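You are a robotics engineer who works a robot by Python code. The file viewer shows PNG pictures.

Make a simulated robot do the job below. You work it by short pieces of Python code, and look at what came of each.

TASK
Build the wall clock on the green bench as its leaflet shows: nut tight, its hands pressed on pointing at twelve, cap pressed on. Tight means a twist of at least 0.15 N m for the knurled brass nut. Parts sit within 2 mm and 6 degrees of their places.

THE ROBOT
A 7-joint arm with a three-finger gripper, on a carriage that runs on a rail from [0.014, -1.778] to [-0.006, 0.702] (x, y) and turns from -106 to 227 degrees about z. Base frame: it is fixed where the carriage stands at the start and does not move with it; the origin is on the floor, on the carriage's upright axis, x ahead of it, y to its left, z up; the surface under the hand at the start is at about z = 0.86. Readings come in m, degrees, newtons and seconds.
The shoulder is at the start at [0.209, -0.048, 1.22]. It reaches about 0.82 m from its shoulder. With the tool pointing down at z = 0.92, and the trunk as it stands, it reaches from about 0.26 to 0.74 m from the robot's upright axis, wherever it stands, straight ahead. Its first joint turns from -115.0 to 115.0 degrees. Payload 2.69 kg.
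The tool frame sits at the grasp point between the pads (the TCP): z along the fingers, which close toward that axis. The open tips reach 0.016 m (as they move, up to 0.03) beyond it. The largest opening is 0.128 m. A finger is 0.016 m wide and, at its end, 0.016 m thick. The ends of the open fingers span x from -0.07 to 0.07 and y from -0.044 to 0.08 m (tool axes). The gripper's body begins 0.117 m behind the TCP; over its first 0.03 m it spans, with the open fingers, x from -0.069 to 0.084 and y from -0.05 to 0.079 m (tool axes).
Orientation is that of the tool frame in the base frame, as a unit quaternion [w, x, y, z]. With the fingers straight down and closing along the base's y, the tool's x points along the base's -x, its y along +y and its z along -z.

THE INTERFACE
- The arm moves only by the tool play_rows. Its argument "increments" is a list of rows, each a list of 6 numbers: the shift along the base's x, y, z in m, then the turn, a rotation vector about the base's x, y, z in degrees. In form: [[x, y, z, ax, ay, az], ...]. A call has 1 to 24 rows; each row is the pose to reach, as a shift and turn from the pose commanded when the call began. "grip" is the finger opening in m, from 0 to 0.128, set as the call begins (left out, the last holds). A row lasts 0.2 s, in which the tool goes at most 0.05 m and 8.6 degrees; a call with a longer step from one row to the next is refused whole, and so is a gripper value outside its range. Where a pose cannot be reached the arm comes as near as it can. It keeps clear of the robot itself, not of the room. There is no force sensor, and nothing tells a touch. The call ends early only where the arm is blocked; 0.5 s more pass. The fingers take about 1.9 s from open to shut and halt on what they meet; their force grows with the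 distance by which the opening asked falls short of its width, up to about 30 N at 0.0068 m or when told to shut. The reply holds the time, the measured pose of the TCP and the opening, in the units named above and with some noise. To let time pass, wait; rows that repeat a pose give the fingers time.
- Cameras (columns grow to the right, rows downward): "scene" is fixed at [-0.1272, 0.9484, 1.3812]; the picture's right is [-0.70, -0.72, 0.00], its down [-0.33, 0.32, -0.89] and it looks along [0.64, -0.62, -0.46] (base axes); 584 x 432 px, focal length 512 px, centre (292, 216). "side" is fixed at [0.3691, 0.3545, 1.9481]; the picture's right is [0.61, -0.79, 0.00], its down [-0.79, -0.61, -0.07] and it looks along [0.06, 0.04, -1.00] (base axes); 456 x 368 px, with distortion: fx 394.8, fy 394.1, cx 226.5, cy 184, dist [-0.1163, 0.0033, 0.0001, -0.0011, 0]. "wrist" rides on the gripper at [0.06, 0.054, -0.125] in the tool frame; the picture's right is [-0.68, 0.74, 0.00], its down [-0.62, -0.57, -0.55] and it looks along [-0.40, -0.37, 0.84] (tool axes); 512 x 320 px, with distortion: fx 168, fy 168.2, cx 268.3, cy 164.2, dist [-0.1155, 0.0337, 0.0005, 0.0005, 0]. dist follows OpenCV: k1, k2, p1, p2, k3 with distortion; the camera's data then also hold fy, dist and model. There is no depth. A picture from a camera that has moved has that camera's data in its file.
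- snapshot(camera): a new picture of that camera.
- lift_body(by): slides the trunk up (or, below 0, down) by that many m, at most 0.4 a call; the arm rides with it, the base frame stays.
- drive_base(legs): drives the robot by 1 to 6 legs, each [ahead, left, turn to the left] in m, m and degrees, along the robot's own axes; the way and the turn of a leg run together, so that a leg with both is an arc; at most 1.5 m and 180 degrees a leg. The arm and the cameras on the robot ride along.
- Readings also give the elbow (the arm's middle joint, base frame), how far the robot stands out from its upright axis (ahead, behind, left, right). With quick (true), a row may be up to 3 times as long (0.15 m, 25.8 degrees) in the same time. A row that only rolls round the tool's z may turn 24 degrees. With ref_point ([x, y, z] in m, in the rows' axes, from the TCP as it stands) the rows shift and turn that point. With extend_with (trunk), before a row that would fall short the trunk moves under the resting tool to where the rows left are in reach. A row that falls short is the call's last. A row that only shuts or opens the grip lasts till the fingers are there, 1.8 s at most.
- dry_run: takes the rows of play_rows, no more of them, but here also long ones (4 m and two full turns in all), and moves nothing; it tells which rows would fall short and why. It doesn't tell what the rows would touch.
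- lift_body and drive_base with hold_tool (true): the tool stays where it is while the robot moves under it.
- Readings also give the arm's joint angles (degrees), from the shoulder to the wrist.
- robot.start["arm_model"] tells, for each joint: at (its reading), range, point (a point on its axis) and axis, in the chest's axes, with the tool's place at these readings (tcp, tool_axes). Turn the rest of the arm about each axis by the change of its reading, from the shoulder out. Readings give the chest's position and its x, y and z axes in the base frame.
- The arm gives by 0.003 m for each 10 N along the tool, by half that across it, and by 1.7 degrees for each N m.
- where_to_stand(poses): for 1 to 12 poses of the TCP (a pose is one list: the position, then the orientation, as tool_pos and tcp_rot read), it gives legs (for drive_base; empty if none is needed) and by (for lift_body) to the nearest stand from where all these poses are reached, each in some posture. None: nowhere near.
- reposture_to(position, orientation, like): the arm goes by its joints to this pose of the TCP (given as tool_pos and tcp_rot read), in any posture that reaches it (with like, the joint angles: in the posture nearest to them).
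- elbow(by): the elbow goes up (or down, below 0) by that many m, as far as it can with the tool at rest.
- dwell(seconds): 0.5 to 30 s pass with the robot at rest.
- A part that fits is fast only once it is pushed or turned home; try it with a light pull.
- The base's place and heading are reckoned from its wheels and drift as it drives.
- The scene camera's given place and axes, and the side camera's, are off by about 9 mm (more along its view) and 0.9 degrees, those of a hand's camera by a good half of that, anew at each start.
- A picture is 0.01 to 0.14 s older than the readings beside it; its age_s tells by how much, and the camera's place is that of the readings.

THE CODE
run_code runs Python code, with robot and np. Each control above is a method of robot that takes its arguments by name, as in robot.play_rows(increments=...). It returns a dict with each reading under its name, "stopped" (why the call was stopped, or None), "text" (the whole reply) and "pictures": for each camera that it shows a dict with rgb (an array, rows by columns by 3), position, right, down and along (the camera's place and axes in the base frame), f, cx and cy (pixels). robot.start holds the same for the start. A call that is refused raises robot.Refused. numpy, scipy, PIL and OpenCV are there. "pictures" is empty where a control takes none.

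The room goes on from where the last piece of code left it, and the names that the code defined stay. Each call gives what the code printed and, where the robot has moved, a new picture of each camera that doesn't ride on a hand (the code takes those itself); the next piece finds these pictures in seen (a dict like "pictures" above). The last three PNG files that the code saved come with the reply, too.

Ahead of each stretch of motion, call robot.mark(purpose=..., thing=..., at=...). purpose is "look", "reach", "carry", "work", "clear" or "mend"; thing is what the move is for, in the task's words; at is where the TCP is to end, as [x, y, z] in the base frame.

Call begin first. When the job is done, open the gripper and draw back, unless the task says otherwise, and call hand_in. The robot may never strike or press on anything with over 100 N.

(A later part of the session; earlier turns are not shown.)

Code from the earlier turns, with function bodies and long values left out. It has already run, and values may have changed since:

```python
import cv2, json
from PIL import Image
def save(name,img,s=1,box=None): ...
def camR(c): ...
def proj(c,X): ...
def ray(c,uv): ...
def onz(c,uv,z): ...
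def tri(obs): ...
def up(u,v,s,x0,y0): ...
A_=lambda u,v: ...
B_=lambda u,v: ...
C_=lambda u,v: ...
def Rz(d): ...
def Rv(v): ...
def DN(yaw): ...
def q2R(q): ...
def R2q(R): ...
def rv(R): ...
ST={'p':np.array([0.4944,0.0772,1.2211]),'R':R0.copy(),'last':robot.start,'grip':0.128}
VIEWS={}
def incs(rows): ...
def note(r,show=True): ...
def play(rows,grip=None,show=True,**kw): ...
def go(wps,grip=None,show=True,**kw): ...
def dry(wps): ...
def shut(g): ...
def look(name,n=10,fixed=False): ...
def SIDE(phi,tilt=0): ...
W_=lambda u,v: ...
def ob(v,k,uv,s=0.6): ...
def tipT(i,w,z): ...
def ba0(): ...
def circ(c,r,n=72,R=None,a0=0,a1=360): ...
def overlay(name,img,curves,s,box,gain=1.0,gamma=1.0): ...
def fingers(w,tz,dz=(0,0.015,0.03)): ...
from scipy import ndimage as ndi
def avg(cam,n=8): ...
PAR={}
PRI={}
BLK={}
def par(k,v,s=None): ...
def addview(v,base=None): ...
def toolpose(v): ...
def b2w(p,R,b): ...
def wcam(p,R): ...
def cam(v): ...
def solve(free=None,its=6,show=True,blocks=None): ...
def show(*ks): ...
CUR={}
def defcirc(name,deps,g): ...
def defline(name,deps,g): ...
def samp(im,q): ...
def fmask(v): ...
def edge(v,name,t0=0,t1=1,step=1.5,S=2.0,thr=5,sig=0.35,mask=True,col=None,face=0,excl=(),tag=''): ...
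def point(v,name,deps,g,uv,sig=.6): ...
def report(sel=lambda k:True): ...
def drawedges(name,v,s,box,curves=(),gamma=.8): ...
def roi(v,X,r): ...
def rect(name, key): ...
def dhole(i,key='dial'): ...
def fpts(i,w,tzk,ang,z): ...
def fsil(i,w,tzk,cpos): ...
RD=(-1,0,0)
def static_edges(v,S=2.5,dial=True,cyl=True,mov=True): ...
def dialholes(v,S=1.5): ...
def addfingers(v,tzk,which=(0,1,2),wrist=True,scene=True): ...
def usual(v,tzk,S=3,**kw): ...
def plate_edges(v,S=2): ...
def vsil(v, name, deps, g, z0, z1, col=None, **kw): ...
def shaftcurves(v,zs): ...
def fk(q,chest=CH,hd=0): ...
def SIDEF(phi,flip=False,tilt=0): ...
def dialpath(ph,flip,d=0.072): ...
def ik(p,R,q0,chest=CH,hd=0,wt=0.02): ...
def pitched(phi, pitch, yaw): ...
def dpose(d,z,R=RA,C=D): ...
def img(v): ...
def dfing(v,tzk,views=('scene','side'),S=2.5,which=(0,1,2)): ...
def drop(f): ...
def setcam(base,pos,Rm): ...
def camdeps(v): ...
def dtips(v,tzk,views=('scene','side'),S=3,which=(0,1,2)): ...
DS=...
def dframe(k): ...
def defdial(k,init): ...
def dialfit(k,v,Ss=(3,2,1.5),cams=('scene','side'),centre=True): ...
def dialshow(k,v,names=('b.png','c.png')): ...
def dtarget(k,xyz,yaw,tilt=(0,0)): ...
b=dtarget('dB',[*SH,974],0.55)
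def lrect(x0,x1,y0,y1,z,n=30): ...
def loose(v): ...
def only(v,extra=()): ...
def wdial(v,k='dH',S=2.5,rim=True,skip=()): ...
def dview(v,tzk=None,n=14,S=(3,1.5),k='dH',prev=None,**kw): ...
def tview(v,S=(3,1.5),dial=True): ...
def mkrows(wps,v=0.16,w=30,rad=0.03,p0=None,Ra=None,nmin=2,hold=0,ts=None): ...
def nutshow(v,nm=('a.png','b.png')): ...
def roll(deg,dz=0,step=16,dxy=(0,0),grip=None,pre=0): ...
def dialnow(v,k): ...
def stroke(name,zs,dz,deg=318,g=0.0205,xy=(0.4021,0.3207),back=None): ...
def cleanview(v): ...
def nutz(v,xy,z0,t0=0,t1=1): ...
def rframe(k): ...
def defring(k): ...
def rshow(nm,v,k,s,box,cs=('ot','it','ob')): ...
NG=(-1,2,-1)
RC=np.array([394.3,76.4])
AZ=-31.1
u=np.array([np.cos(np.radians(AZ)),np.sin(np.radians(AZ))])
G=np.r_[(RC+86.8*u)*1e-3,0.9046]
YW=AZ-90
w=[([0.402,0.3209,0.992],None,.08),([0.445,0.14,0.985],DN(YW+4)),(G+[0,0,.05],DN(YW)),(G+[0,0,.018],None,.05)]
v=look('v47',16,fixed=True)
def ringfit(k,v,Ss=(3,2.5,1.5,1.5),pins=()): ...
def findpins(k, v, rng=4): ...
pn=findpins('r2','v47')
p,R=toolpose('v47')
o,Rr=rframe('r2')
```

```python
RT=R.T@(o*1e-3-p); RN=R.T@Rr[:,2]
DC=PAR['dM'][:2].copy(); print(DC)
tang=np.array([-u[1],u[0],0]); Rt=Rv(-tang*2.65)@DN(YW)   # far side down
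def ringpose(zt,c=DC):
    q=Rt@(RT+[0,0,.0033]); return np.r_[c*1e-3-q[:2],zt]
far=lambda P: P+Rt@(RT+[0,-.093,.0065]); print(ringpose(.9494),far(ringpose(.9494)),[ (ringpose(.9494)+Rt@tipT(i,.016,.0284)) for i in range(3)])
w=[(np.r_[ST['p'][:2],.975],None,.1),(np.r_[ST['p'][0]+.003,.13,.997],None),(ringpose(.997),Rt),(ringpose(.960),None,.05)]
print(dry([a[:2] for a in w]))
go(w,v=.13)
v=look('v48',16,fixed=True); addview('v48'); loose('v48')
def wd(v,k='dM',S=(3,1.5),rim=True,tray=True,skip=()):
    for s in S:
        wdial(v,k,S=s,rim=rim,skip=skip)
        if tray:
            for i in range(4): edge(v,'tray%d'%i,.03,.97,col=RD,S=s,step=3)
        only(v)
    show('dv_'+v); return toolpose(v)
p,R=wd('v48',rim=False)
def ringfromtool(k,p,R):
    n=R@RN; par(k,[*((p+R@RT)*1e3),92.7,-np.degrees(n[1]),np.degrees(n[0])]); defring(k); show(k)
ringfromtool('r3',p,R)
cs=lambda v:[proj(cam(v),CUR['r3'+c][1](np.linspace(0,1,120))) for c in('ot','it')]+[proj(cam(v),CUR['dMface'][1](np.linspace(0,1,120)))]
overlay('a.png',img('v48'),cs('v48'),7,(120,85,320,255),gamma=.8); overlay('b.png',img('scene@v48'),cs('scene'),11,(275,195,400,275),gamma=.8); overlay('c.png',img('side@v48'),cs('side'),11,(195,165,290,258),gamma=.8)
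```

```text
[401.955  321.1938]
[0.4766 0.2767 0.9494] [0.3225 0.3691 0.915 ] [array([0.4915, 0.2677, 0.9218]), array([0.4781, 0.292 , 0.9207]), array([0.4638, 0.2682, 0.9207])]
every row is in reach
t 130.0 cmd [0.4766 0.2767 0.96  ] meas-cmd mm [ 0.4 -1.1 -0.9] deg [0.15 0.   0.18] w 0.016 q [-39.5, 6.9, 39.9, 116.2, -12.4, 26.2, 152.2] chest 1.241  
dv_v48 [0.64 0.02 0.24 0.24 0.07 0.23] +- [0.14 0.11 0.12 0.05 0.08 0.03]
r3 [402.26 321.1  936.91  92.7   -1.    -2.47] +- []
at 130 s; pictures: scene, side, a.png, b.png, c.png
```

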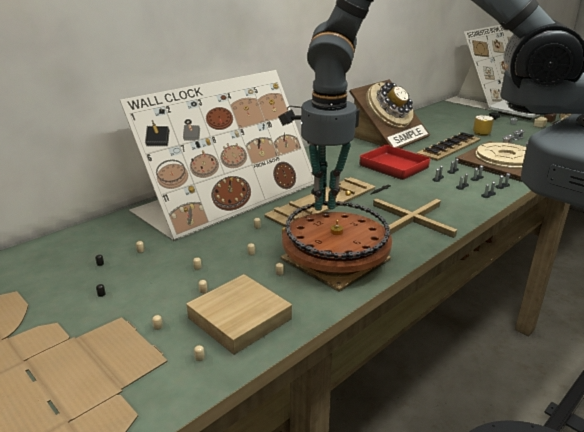

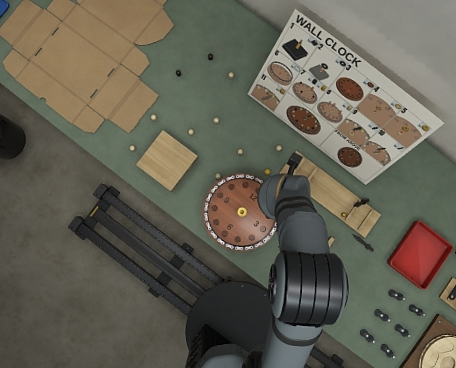

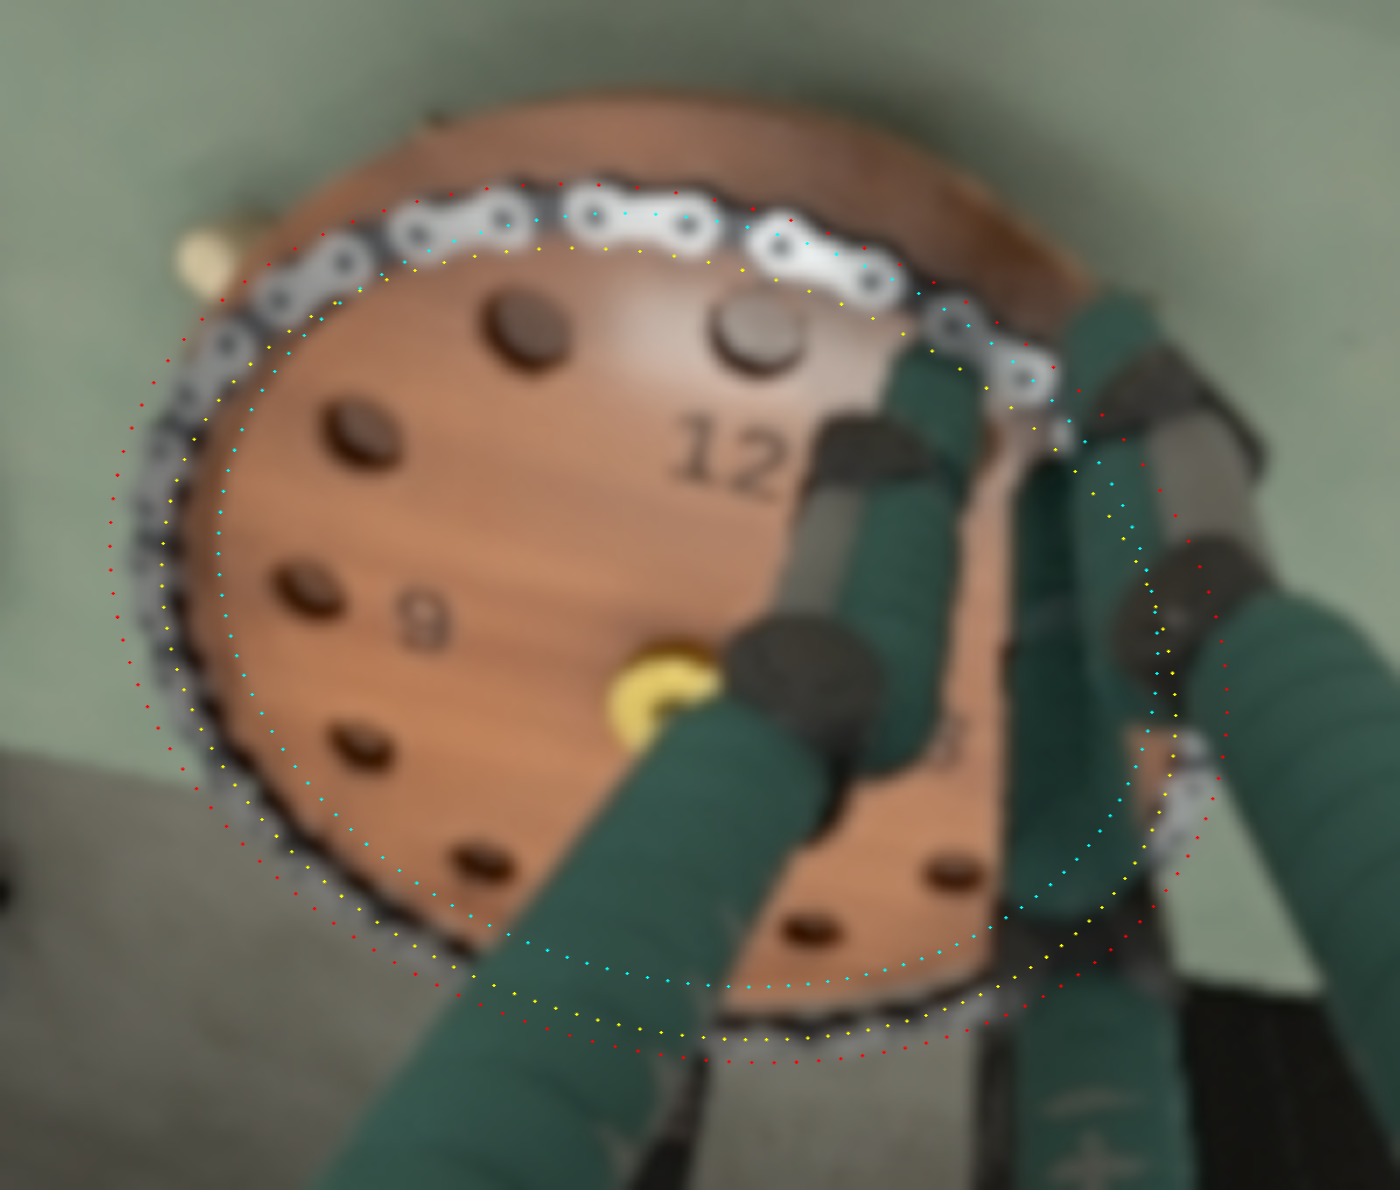

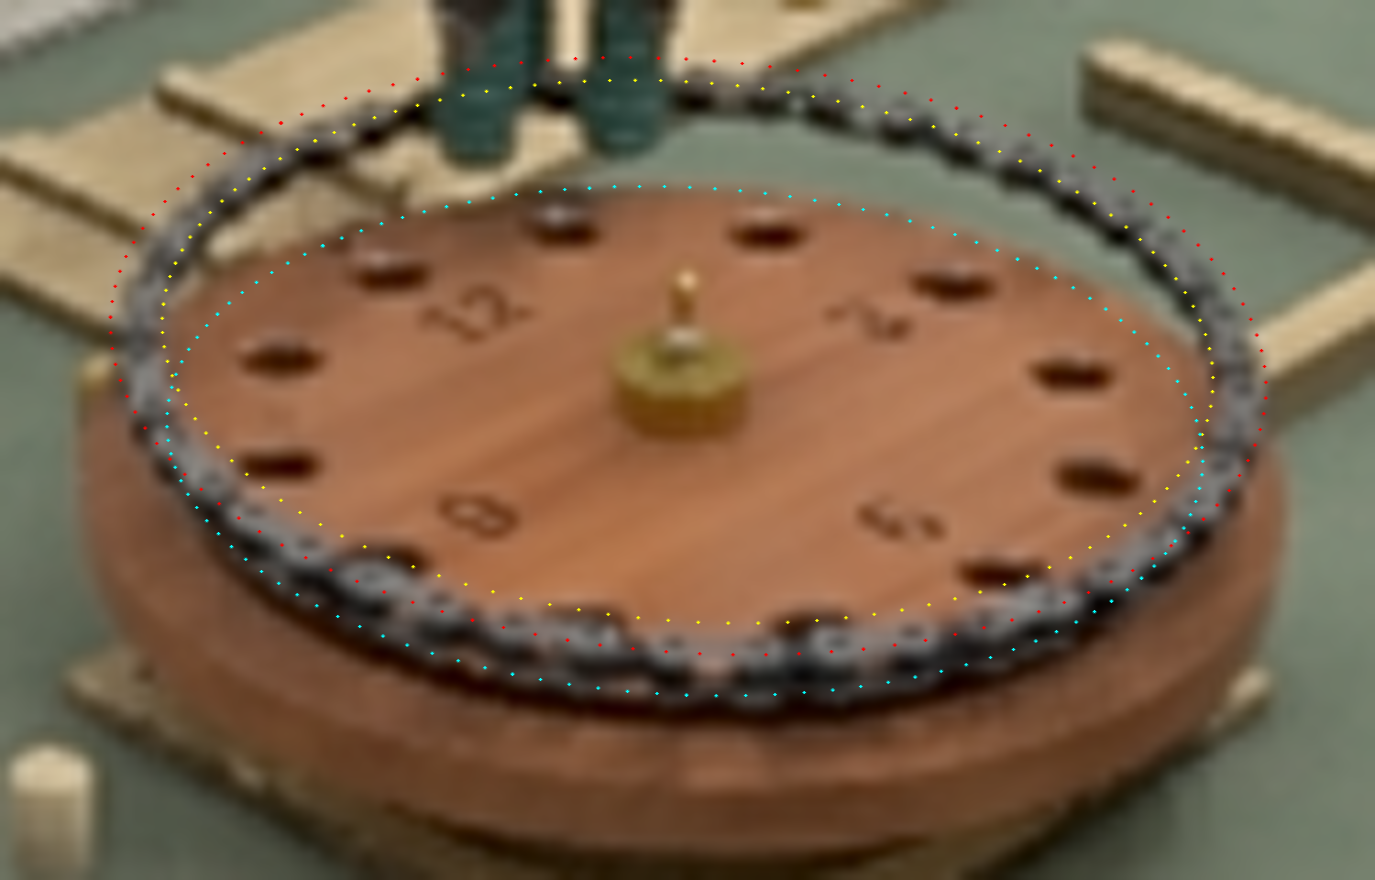

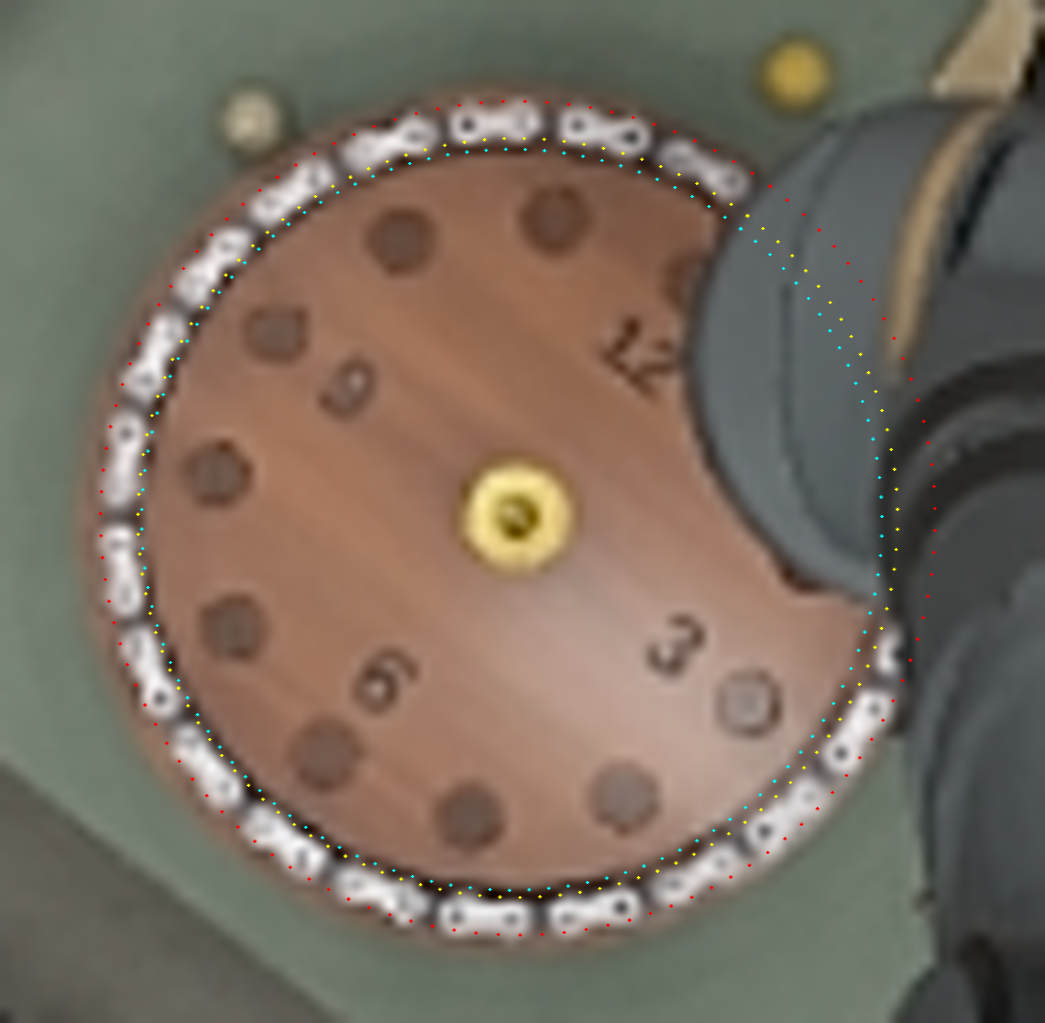

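```python
import inspect
print(ST['p'],ST['R'])
print(ringpose(0.9494), RT, RN, u)
```

```text
[0.4766 0.2767 0.96  ] [[ 0.5165  0.8554  0.0396]
 [ 0.8563 -0.516  -0.0239]
 [ 0.      0.0462 -0.9989]]
[0.4766 0.2767 0.9494] [-0.0004 -0.0881  0.0196] [-0.0041 -0.0031 -1.    ] [ 0.8563 -0.5165]
at 130 s; pictures: none, as the robot has not moved
```

```python
robot.mark(purpose='carry',thing='chain ring',at=[float(x) for x in ringpose(0.9494)])
go([(ringpose(0.9494),None)],v=0.025)
look('v49',12,fixed=True); addview('v49'); loose('v49')
PAR['dv_v49']=PAR['dv_v48'].copy()
p,R=wd('v49',skip=())
print(p,rv(R@ST['R'].T))
ringfromtool('r4',p,R)
save('a.png',img('v49'),2)
b=roi('scene',[0.402,0.321,0.92],0.14); print(b)
rshow('b.png','scene@v49','r4',5,b)
b=roi('side',[0.402,0.321,0.92],0.13); rshow('c.png','side@v49','r4',8,b)
```

```text
t 130.9 cmd [0.4766 0.2767 0.9494] meas-cmd mm [0.7 0.3 0.5] deg [0.15 0.   0.18] w 0.016 q [-39.6, 7.2, 41.7, 116.0, -12.3, 24.3, 153.0] chest 1.241  
dv_v49 [ 0.68  0.15  0.3   0.22 -0.04  0.26] +- [0.12 0.1  0.1  0.05 0.07 0.03]
[0.4773 0.2768 0.9497] [ 0.2236 -0.0402  0.263 ]
r4 [402.32 321.17 926.21  92.7   -1.02  -2.59] +- []
Traceback (most recent call last):
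  File "code71", line 8, in <module>
    save('a.png',img('v49'),2)
    ~~~~^^^^^^^^^^^^^^^^^^^^^^
  File "code1", line 10, in save
    Image.fromarray(img).save(name)
    ~~~~~~~~~~~~~~~^^^^^
TypeError: Cannot handle this data type: (1, 1, 3), <f4
at 131 s; pictures: scene, side
```

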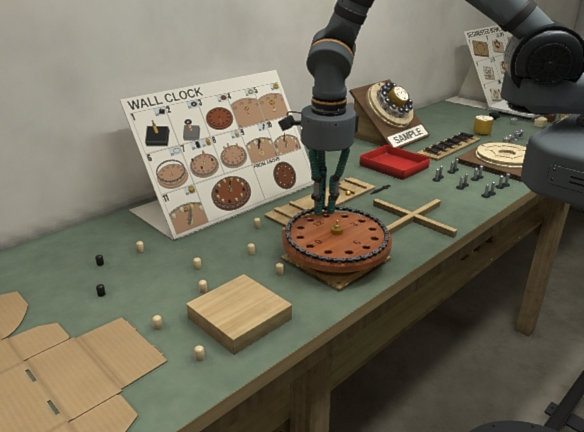

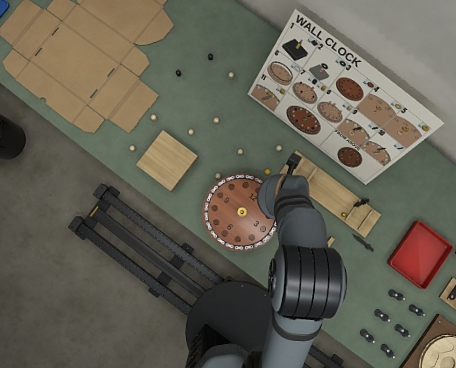

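```python
def save(name,img,s=1,box=None,gamma=1.0):
    if box is not None:
        x0,y0,x1,y1=[int(b) for b in box]; img=img[max(y0,0):y1,max(x0,0):x1]
    img=np.clip(255*(np.clip(img,0,255).astype(np.float32)/255)**gamma,0,255)
    if s!=1: img=cv2.resize(img,None,fx=s,fy=s,interpolation=cv2.INTER_CUBIC)
    Image.fromarray(np.clip(img,0,255).astype(np.uint8)).save(name)
save('a.png',img('v49'),2,gamma=.8)
b=roi('scene',[0.402,0.321,0.92],65); print(b)
rshow('b.png','scene@v49','r4',7,b)
b=roi('side',[0.402,0.321,0.92],50); rshow('c.png','side@v49','r4',9,b)
```

```text
(np.float64(271.51926716035643), np.float64(183.6962017921104), np.float64(401.51926716035643), np.float64(281.1962017921104))
at 131 s; pictures: a.png, b.png, c.png
```

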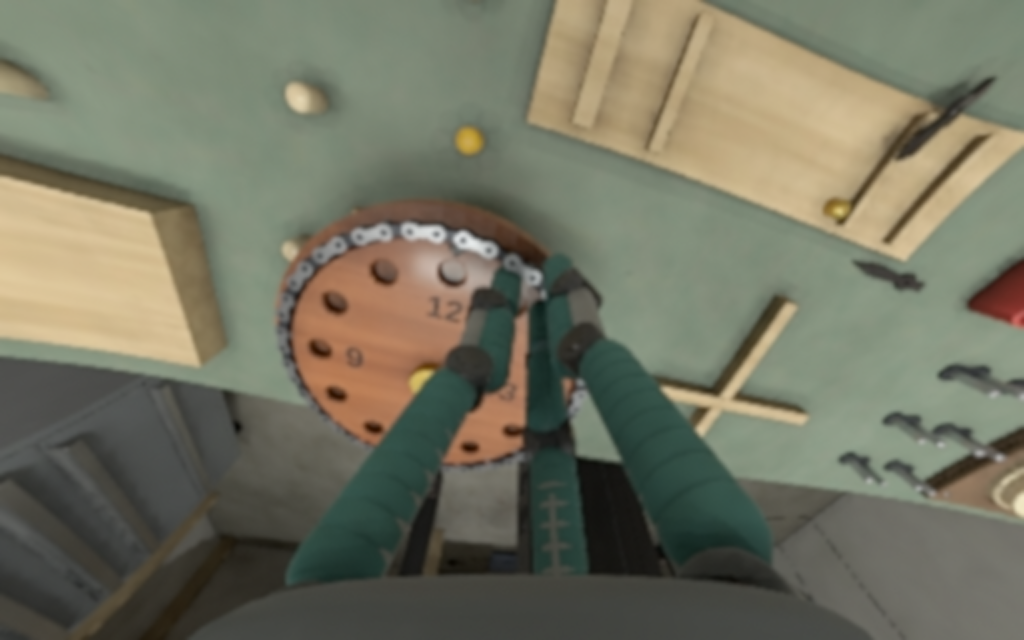

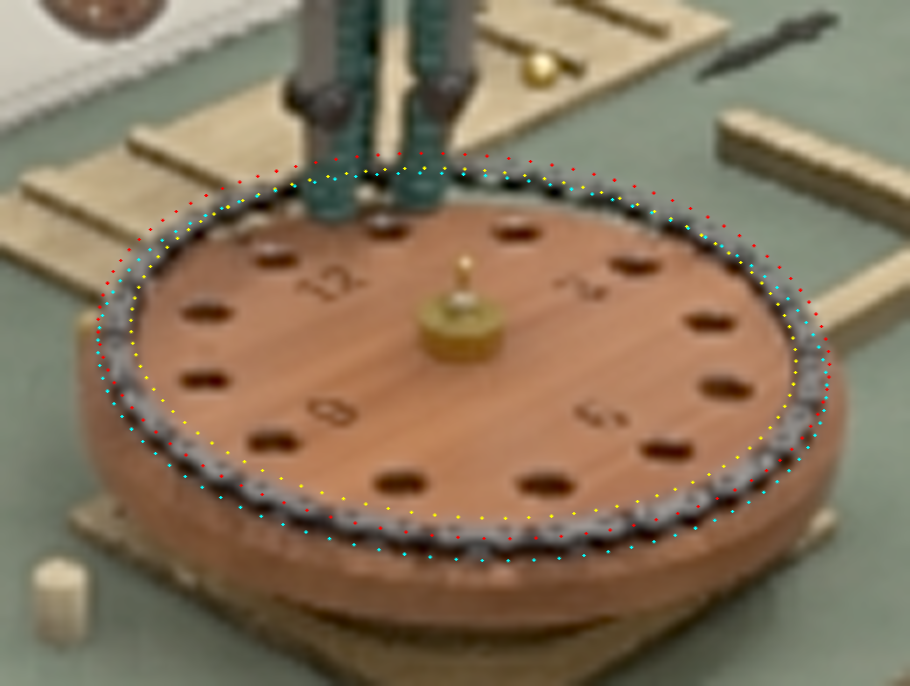

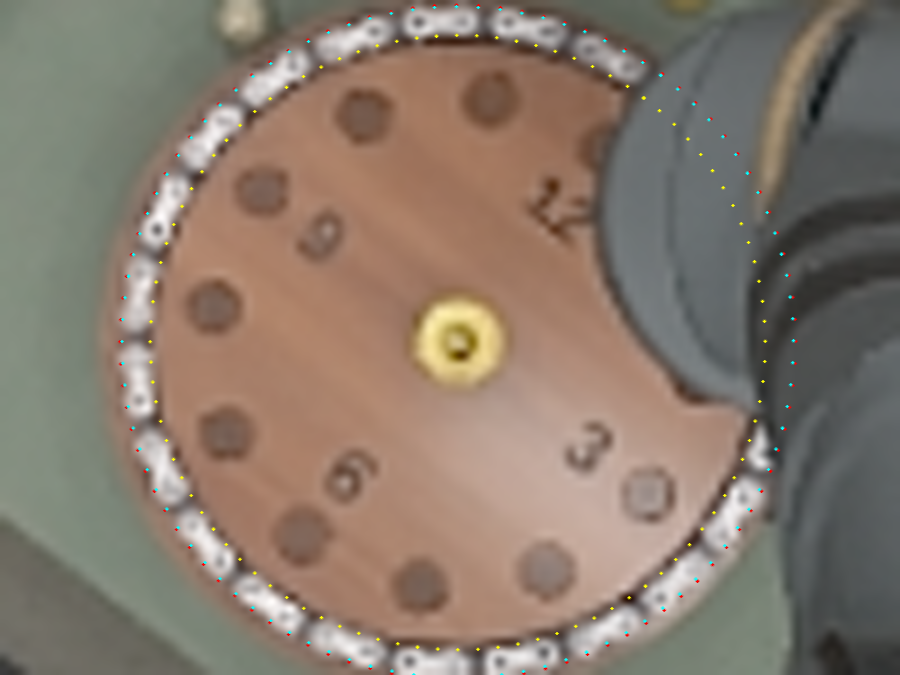

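```python
ringfit('r4','v49')
show('rsec','r3','dM')
o,Rr=rframe('r4'); 
for az in (-31,59,149,239):
    q=o+Rr@np.array([92.7*np.cos(np.radians(az)),92.7*np.sin(np.radians(az)),0]); print(az,q.round(1), 'rad',np.linalg.norm(q[:2]-DC[:2]).round(2))
b=roi('scene',[0.402,0.321,0.92],65)
save('b.png',img('scene@v49'),8,b,gamma=.75)
```

```text
r4 [398.08 326.12 930.22  92.7   -0.9   -2.25] +- [0.25 0.27 0.22 0.02 0.13 0.16]
rsec [4.37 6.52] +- [0.16 0.32]
r3 [402.26 321.1  936.91  92.7   -1.    -2.47] +- []
dM [401.96 321.19 919.51  -0.03   0.11  -0.92] +- [0.12 0.13 0.13 0.09 0.1  0.1 ]
-31 [477.5 278.4 934.1] rad 86.79
59 [445.8 405.6 930.8] rad 95.1
149 [318.7 373.8 926.4] rad 98.51
239 [350.3 246.7 929.6] rad 90.66
at 131 s; pictures: b.png
```

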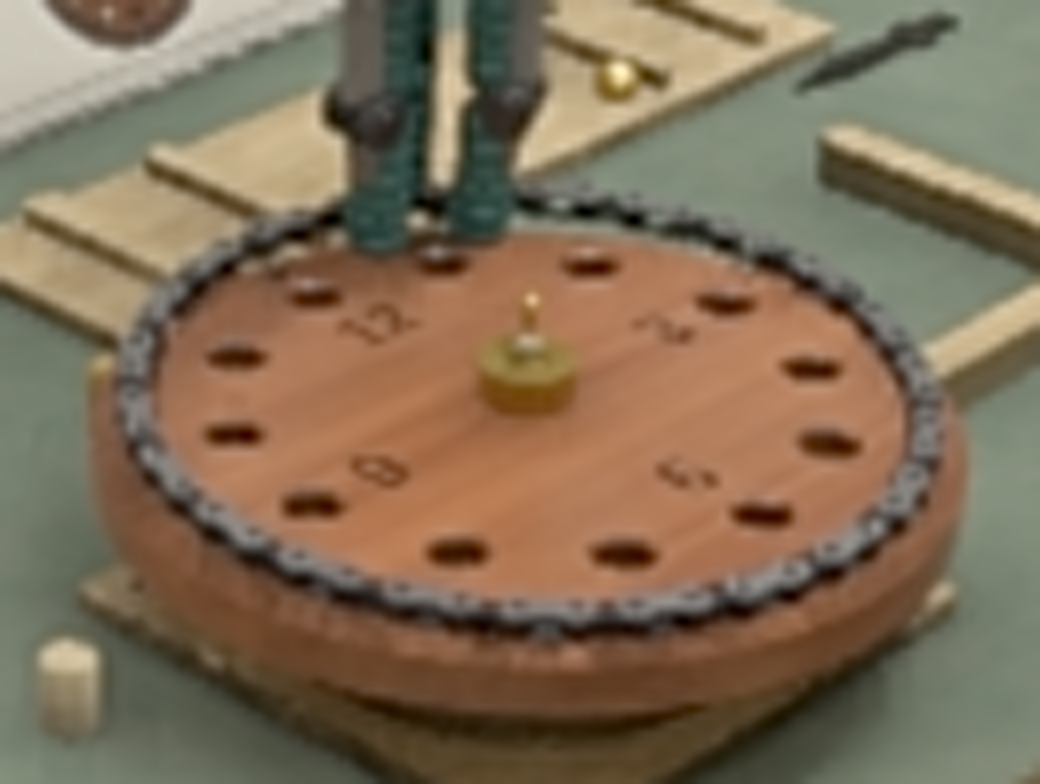

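```python
ringfromtool('r4',*toolpose('v49'))
a=overlay(None,img('v48'),[proj(cam('v48'),CUR['r3'+c][1](np.linspace(0,1,97))) for c in ('ot','it')],6,(130,90,300,245),gamma=.8)
b=overlay(None,img('v49'),[proj(cam('v49'),CUR['r4'+c][1](np.linspace(0,1,97))) for c in ('ot','it')],6,(130,90,300,245),gamma=.8)
Image.fromarray(np.hstack([a,b])).save('a.png')
```

```text
r4 [402.32 321.17 926.21  92.7   -1.02  -2.59] +- [0.25 0.27 0.22 0.02 0.13 0.16]
at 131 s; pictures: none, as the robot has not moved
```

View a.png

```text
The path a.png is not an absolute path, it should start with `/`. Maybe you meant /a.png?
```

```python
Image.fromarray(a).save('a1.png'); Image.fromarray(b).save('a2.png')
```

```text
at 131 s; pictures: a1.png, a2.png
```

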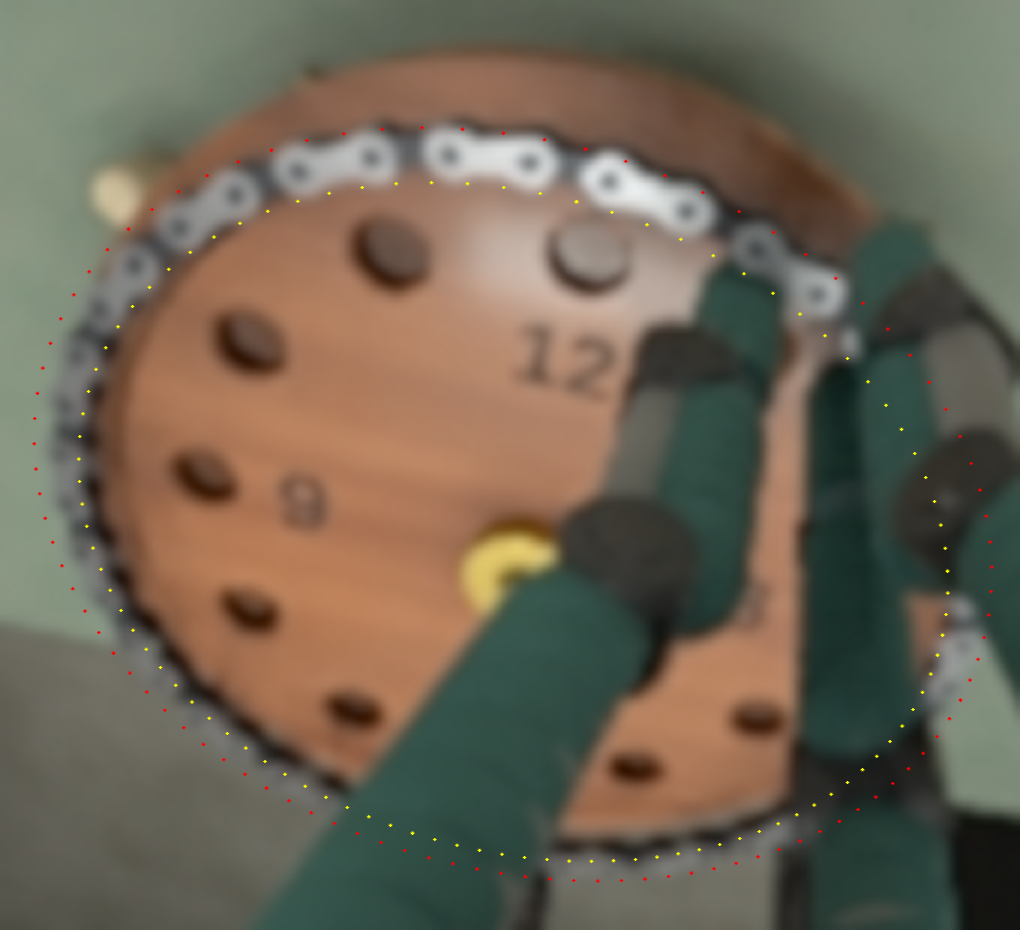

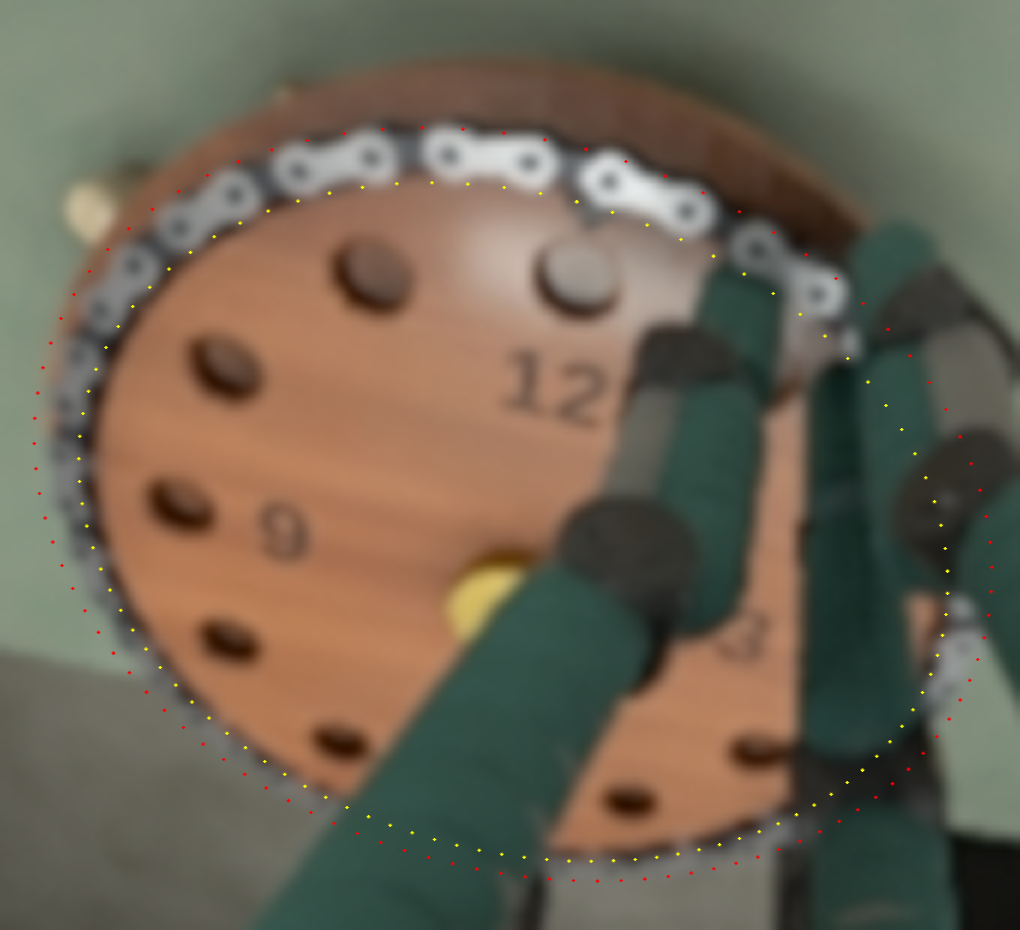

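```python
robot.mark(purpose='clear',thing='chain ring',at=[float(x) for x in ST['p']])
shut(0.027)
look('v50',12,fixed=True); addview('v50'); loose('v50')
PAR['dv_v50']=PAR['dv_v49'].copy()
p,R=wd('v50',skip=())
par('r5',[DC[0],DC[1],918.8,92.7,0,0]); defring('r5')
overlay('a.png',img('v50'),[proj(cam('v50'),CUR['r5'+c][1](np.linspace(0,1,97))) for c in ('ot','it')],6,(130,90,300,245),gamma=.8)
b=roi('scene',[0.402,0.321,0.92],65)
rshow('b.png','scene@v50','r5',8,b,cs=('ot','it'))
b=roi('side',[0.402,0.321,0.92],55); rshow('c.png','side@v50','r5',9,b,cs=('ot','it'))
```

```text
t 131.7 cmd [0.4766 0.2767 0.9494] meas-cmd mm [1.2 0.5 1.1] deg [ 0.3  -0.04  0.18] w 0.0267 q [-39.6, 7.2, 41.6, 116.1, -12.3, 24.3, 152.9] chest 1.241  
dv_v50 [ 0.45  0.24  0.58  0.3  -0.23  0.28] +- [0.11 0.1  0.1  0.05 0.07 0.03]
at 132 s; pictures: scene, side, a.png, b.png, c.png
```

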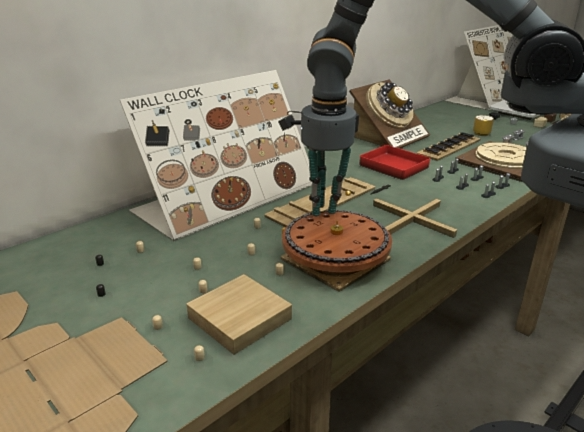

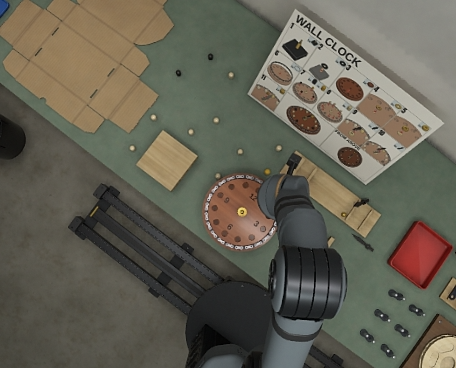

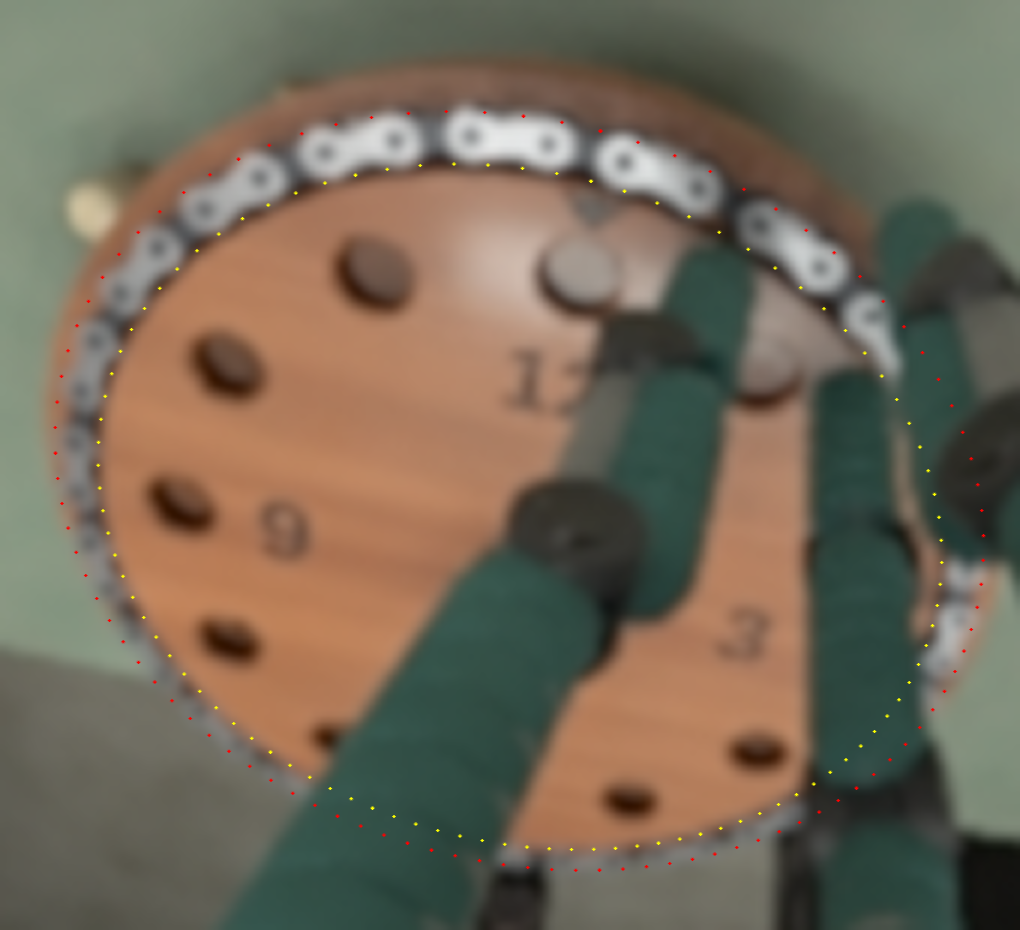

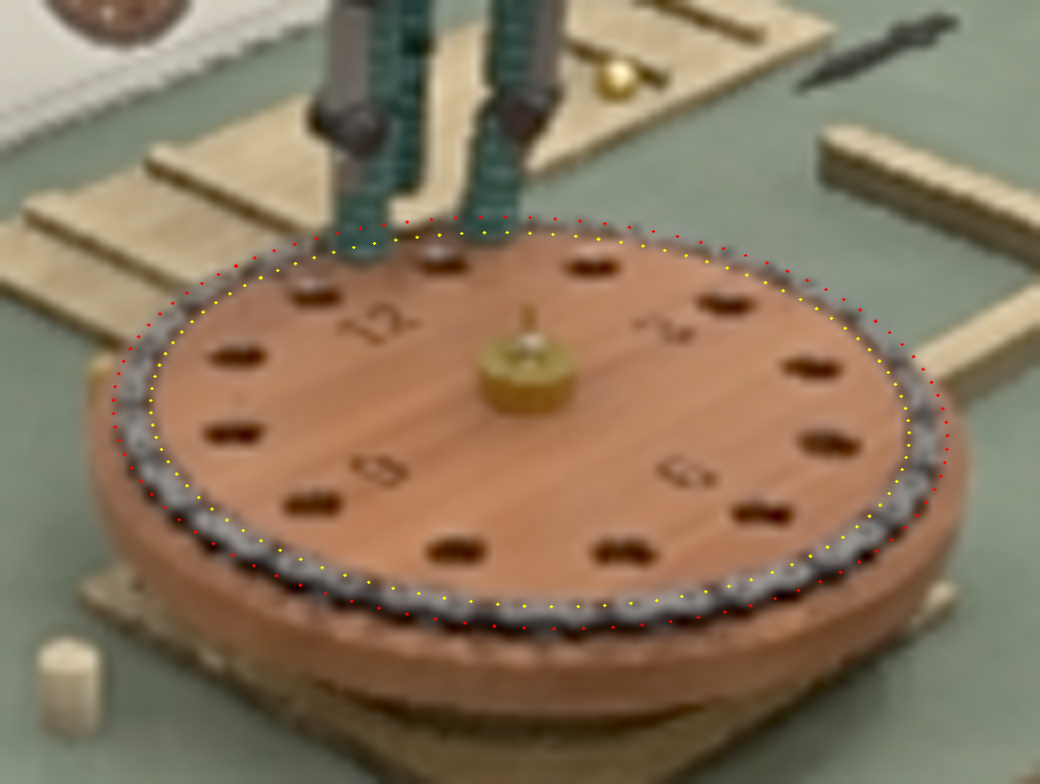

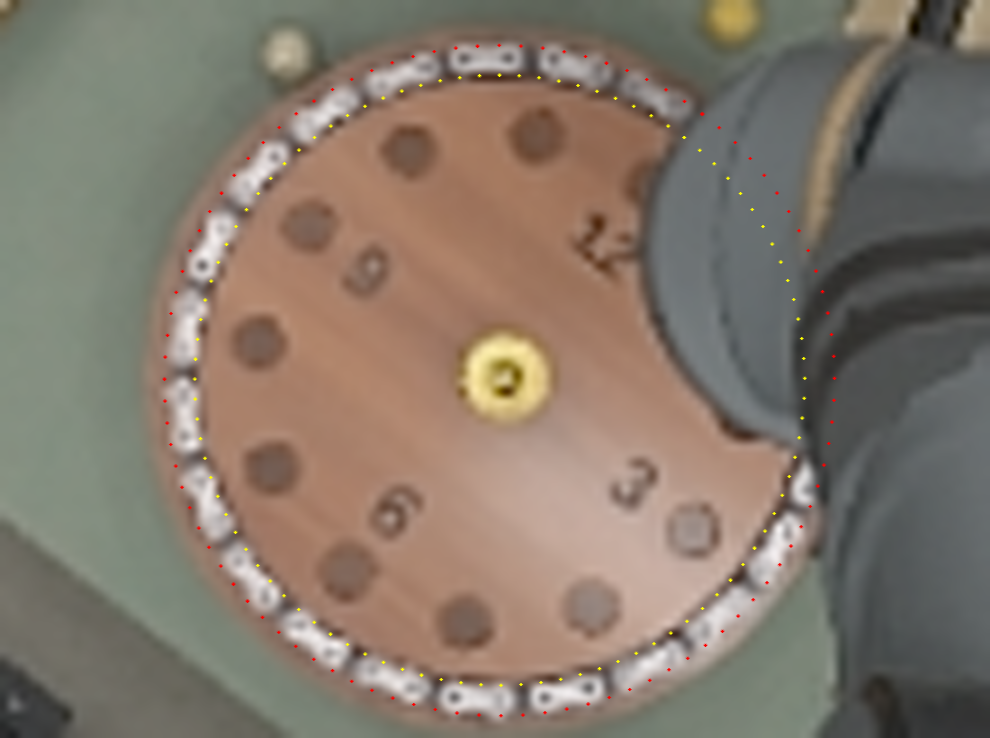

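```python
for k in ['Pgold','Pblk1','Pblk2','Pw1','Pw2','Pw3','Pw4','Pw5','Pcap','bench','DS']:
    print(k,PAR.get(k))
print(DS)
for v,m in VIEWS.items():
    if 'cmd' in m: print(v,(m['cmd'][0]*1e3).round(0),'yaw',round(np.degrees(np.arctan2(m['cmd'][1][1,1],m['cmd'][1][0,1]))-90),'w',m.get('width'),'fx' if 'scene' in m else '', 'dv' if 'dv_'+v in PAR else '', (PAR['dv_'+v].round(1) if 'dv_'+v in PAR else ''))
save('a.png',img('scene@v50'),5,(80,200,330,380),gamma=.9)
save('b.png',img('side@v50'),6,(120,40,300,200),gamma=.9)
```

```text
Pgold [534.2144 330.5977 871.3143]
Pblk1 [699.8443 655.2605 869.8417]
Pblk2 [606.5097 697.7696 870.1085]
Pw1 [691.3361 575.5824 870.7973]
Pw2 [562.0023 529.2066 871.4427]
Pw3 [532.7418 423.2713 871.0712]
Pw4 [606.4735 345.1575 870.8238]
Pw5 [463.0319 672.6725 871.7972]
Pcap [568.5247  91.0897 873.0173]
bench [277.7523  -0.3291 858.8239]
DS None
{'rf': np.float64(87.67402051520747), 'rr': np.float64(102.9134048513156), 'zr': np.float64(-7.407020338542566), 'zb': np.float64(-19.214730075700118), 'rh': np.float64(70.91031441667417), 'hr': np.float64(7.192854558326169), 'cr': np.float64(4.153587428675024)}
v0 [ 494.   77. 1221.] yaw 0 w 0.128 fx dv [ 0.1  0.6 -0.3 -0.  -0.1 -0. ]
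v1 [ 555.  215. 1050.] yaw 38 w 0.0459 fx dv [-0.3  0.2 -0.8 -0.1 -0.2 -0.1]
v2 [585. 268. 950.] yaw 60 w 0.0459 fx dv [-0.5 -0.3 -0.3  0.3 -0.1 -0.1]
v3 [601. 267. 902.] yaw 0 w 0.036 fx dv [-0.6  0.   0.2  0.1  0.2 -0. ]
v3g [601. 267. 902.] yaw 0 w 0.0276  dv [-0.5  0.1  0.2  0.1  0.2 -0. ]
v4 [470. 302. 990.] yaw -30 w 0.0271 fx dv [-1.4  0.9 -0.2  0.2  0.  -0.2]
v5 [404. 320. 982.] yaw -50 w 0.0271 fx dv [0.7 0.5 0.  0.1 0.2 0.3]
v6 [403. 320. 961.] yaw -50 w 0.0271 fx dv [ 1.1 -0.1  0.6 -0.   0.1  0.3]
v7 [402. 320. 935.] yaw -50 w 0.0271 fx dv [ 0.5  0.8  0.7  0.   0.1 -0.1]
v8 [402. 320. 995.] yaw -15 w 0.0436 fx dv [-0.8 -0.3  0.6  0.1  0.1  0.1]
v9 [241. 509. 912.] yaw -160 w 0.0436 fx dv [ 0.8 -1.7  0.2  0.2  0.1 -0.2]
v10 [297. 532. 908.] yaw -160 w 0.0436 fx dv [ 0.1 -2.  -0.  -0.1 -0.   0.1]
v11 [297. 532. 908.] yaw -160 w 0.0317 fx dv [0. 0. 0. 0. 0. 0.]
v12 [297. 532. 928.] yaw -160 w 0.0317 fx dv [0. 0. 0. 0. 0. 0.]
v13 [303. 328. 972.] yaw -158 w 0.0317 fx dv [-0.9  0.1 -1.   0.1 -0.  -0. ]
v14 [303. 327. 951.] yaw -242 w 0.0317 fx dv [0. 0. 0. 0. 0. 0.]
v15 [303. 327. 939.] yaw -90 w 0.0317 fx dv [0. 0. 0. 0. 0. 0.]
v16 [302. 327. 933.] yaw -91 w 0.0317 fx dv [0. 0. 0. 0. 0. 0.]
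v17 [303. 328. 917.] yaw -103 w 0.0317 fx dv [0. 0. 0. 0. 0. 0.]
v18 [256. 332. 972.] yaw 85 w 0.0441 fx dv [0. 0. 0. 0. 0. 0.]
v19 [598. 224. 918.] yaw -240 w 0.0307 fx dv [ 0.8 -1.2 -0.9 -0.1 -0.  -0.2]
v20 [596. 226. 902.] yaw -240 w 0.0307 fx dv [ 1.1  0.5  0.5  0.   0.1 -0.1]
v20g [596. 224. 901.] yaw -240 w 0.0204  dv [ 0.3 -0.4  0.3 -0.   0.1 -0.1]
v21 [403. 320. 979.] yaw -210 w 0.0204 fx dv [-0.3 -0.8  0.3 -0.   0.2 -0. ]
v22 [402. 321. 958.] yaw -210 w 0.0204 fx dv [0.6 0.5 0.1 0.  0.1 0. ]
v23 [402. 321. 953.] yaw -210 w 0.0204 fx dv [ 0.9  0.6  0.2 -0.   0.1 -0. ]
v24 [402. 321. 949.] yaw -210 w 0.0204 fx dv [ 1.   0.5  0.4 -0.   0.1  0. ]
v25 [440. 295. 995.] yaw -210 w 0.0338 fx dv [ 0.6  1.2  0.1  0.2  0.1 -0.1]
v26 [611. 182. 898.] yaw -210 w 0.0354 fx dv [ 0.3 -0.9 -0.1 -0.3  0.2 -0.1]
v27 [614. 186. 901.] yaw -210 w 0.0347 fx dv [-0.5 -0.7  0.2 -0.   0.1 -0. ]
v28 [614. 186. 911.] yaw -210 w 0.0396 fx dv [-0.5  0.1 -1.1 -0.  -0.  -0.1]
v29 [614. 186. 899.] yaw -210 w 0.0396  dv [ 0.   0.4 -0.3 -0.   0.1 -0.1]
v30 [614. 186. 899.] yaw -210 w 0.0233 fx dv [ 0.2  0.4 -0.7 -0.   0.1 -0.1]
v31 [402. 321. 982.] yaw -152 w 0.0233 fx dv [ 0.2  0.1 -0.5  0.1  0.1 -0. ]
v32 [402. 321. 960.] yaw -152 w 0.0233 fx dv [ 0.2  0.8 -0.1  0.1  0.1 -0.2]
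v33 [402. 320. 956.] yaw -152 w 0.0233 fx dv [ 0.   0.9  0.5  0.2  0.  -0.3]
v34 [402. 320. 954.] yaw -152 w 0.0233 fx dv [ 0.4  1.4  1.9 -0.1  0.1  0.2]
v35 [402. 320. 954.] yaw 58 w 0.0233 fx dv [0.6 0.3 1.9 0.  0.1 0.6]
v36 [402. 320. 954.] yaw -110 w 0.0233 fx dv [0.7 1.  1.5 0.1 0.1 1. ]
v37a [402. 321. 955.] yaw -152 w 0.0235 fx dv [ 0.3  0.2 -0.2  0.1 -0.   0.1]
v37b [402. 321. 954.] yaw -110 w 0.0236 fx dv [ 0.1  0.5 -0.2 -0.1 -0.1 -0.1]
v38a [402. 321. 954.] yaw -149 w 0.0233 fx dv [ 0.2 -0.2 -0.3  0.1 -0.1 -0. ]
v38b [402. 321. 953.] yaw -114 w 0.0235 fx dv [-0.  -0.1 -0.3  0.  -0.   0.2]
v39a [402. 321. 953.] yaw -149 w 0.0234 fx dv [ 0.3 -0.1  0.7  0.  -0.1 -0.1]
v39b [402. 321. 953.] yaw -9 w 0.0232 fx dv [ 0.6 -0.5  0.6  0.1 -0.1  0.1]
v40 [402. 321. 952.] yaw -114 w 0.0232 fx dv [-0.   0.1  0.4 -0.2 -0.1  0.2]
v41a [402. 321. 952.] yaw -149 w 0.0236 fx dv [ 0.2 -0.  -0.9  0.   0.1 -0. ]
v41b [402. 321. 952.] yaw 41 w 0.0234 fx dv [ 1.1 -0.2 -0.4 -0.1  0.1  0.1]
v42 [402. 321. 952.] yaw -39 w 0.0234 fx dv [ 0.6 -0.3 -0.5 -0.1 -0.1  0.4]
v43 [402. 321. 952.] yaw -105 w 0.0234 fx dv [ 0.6  0.3 -0.7 -0.   0.2  0.2]
v44 [402. 321. 952.] yaw -105 w 0.0341 fx dv [ 0.6  1.1 -0.1 -0.   0.2  0.2]
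v45 [469.  32. 923.] yaw -121 w 0.0341 fx dv [-0.1  0.6 -0.1 -0.   0.   0.3]
v46 [469.  31. 905.] yaw -121 w 0.0341   
v47 [469.  31. 923.] yaw -121 w 0.016 fx dv [-0.7  0.1 -0.5 -0.1  0.   0.2]
v48 [477. 277. 960.] yaw -121 w 0.016 fx dv [0.6 0.  0.2 0.2 0.1 0.2]
v49 [477. 277. 949.] yaw -121 w 0.016 fx dv [ 0.7  0.2  0.3  0.2 -0.   0.3]
v50 [477. 277. 949.] yaw -121 w 0.0267 fx dv [ 0.5  0.2  0.6  0.3 -0.2  0.3]
at 132 s; pictures: a.png, b.png
```

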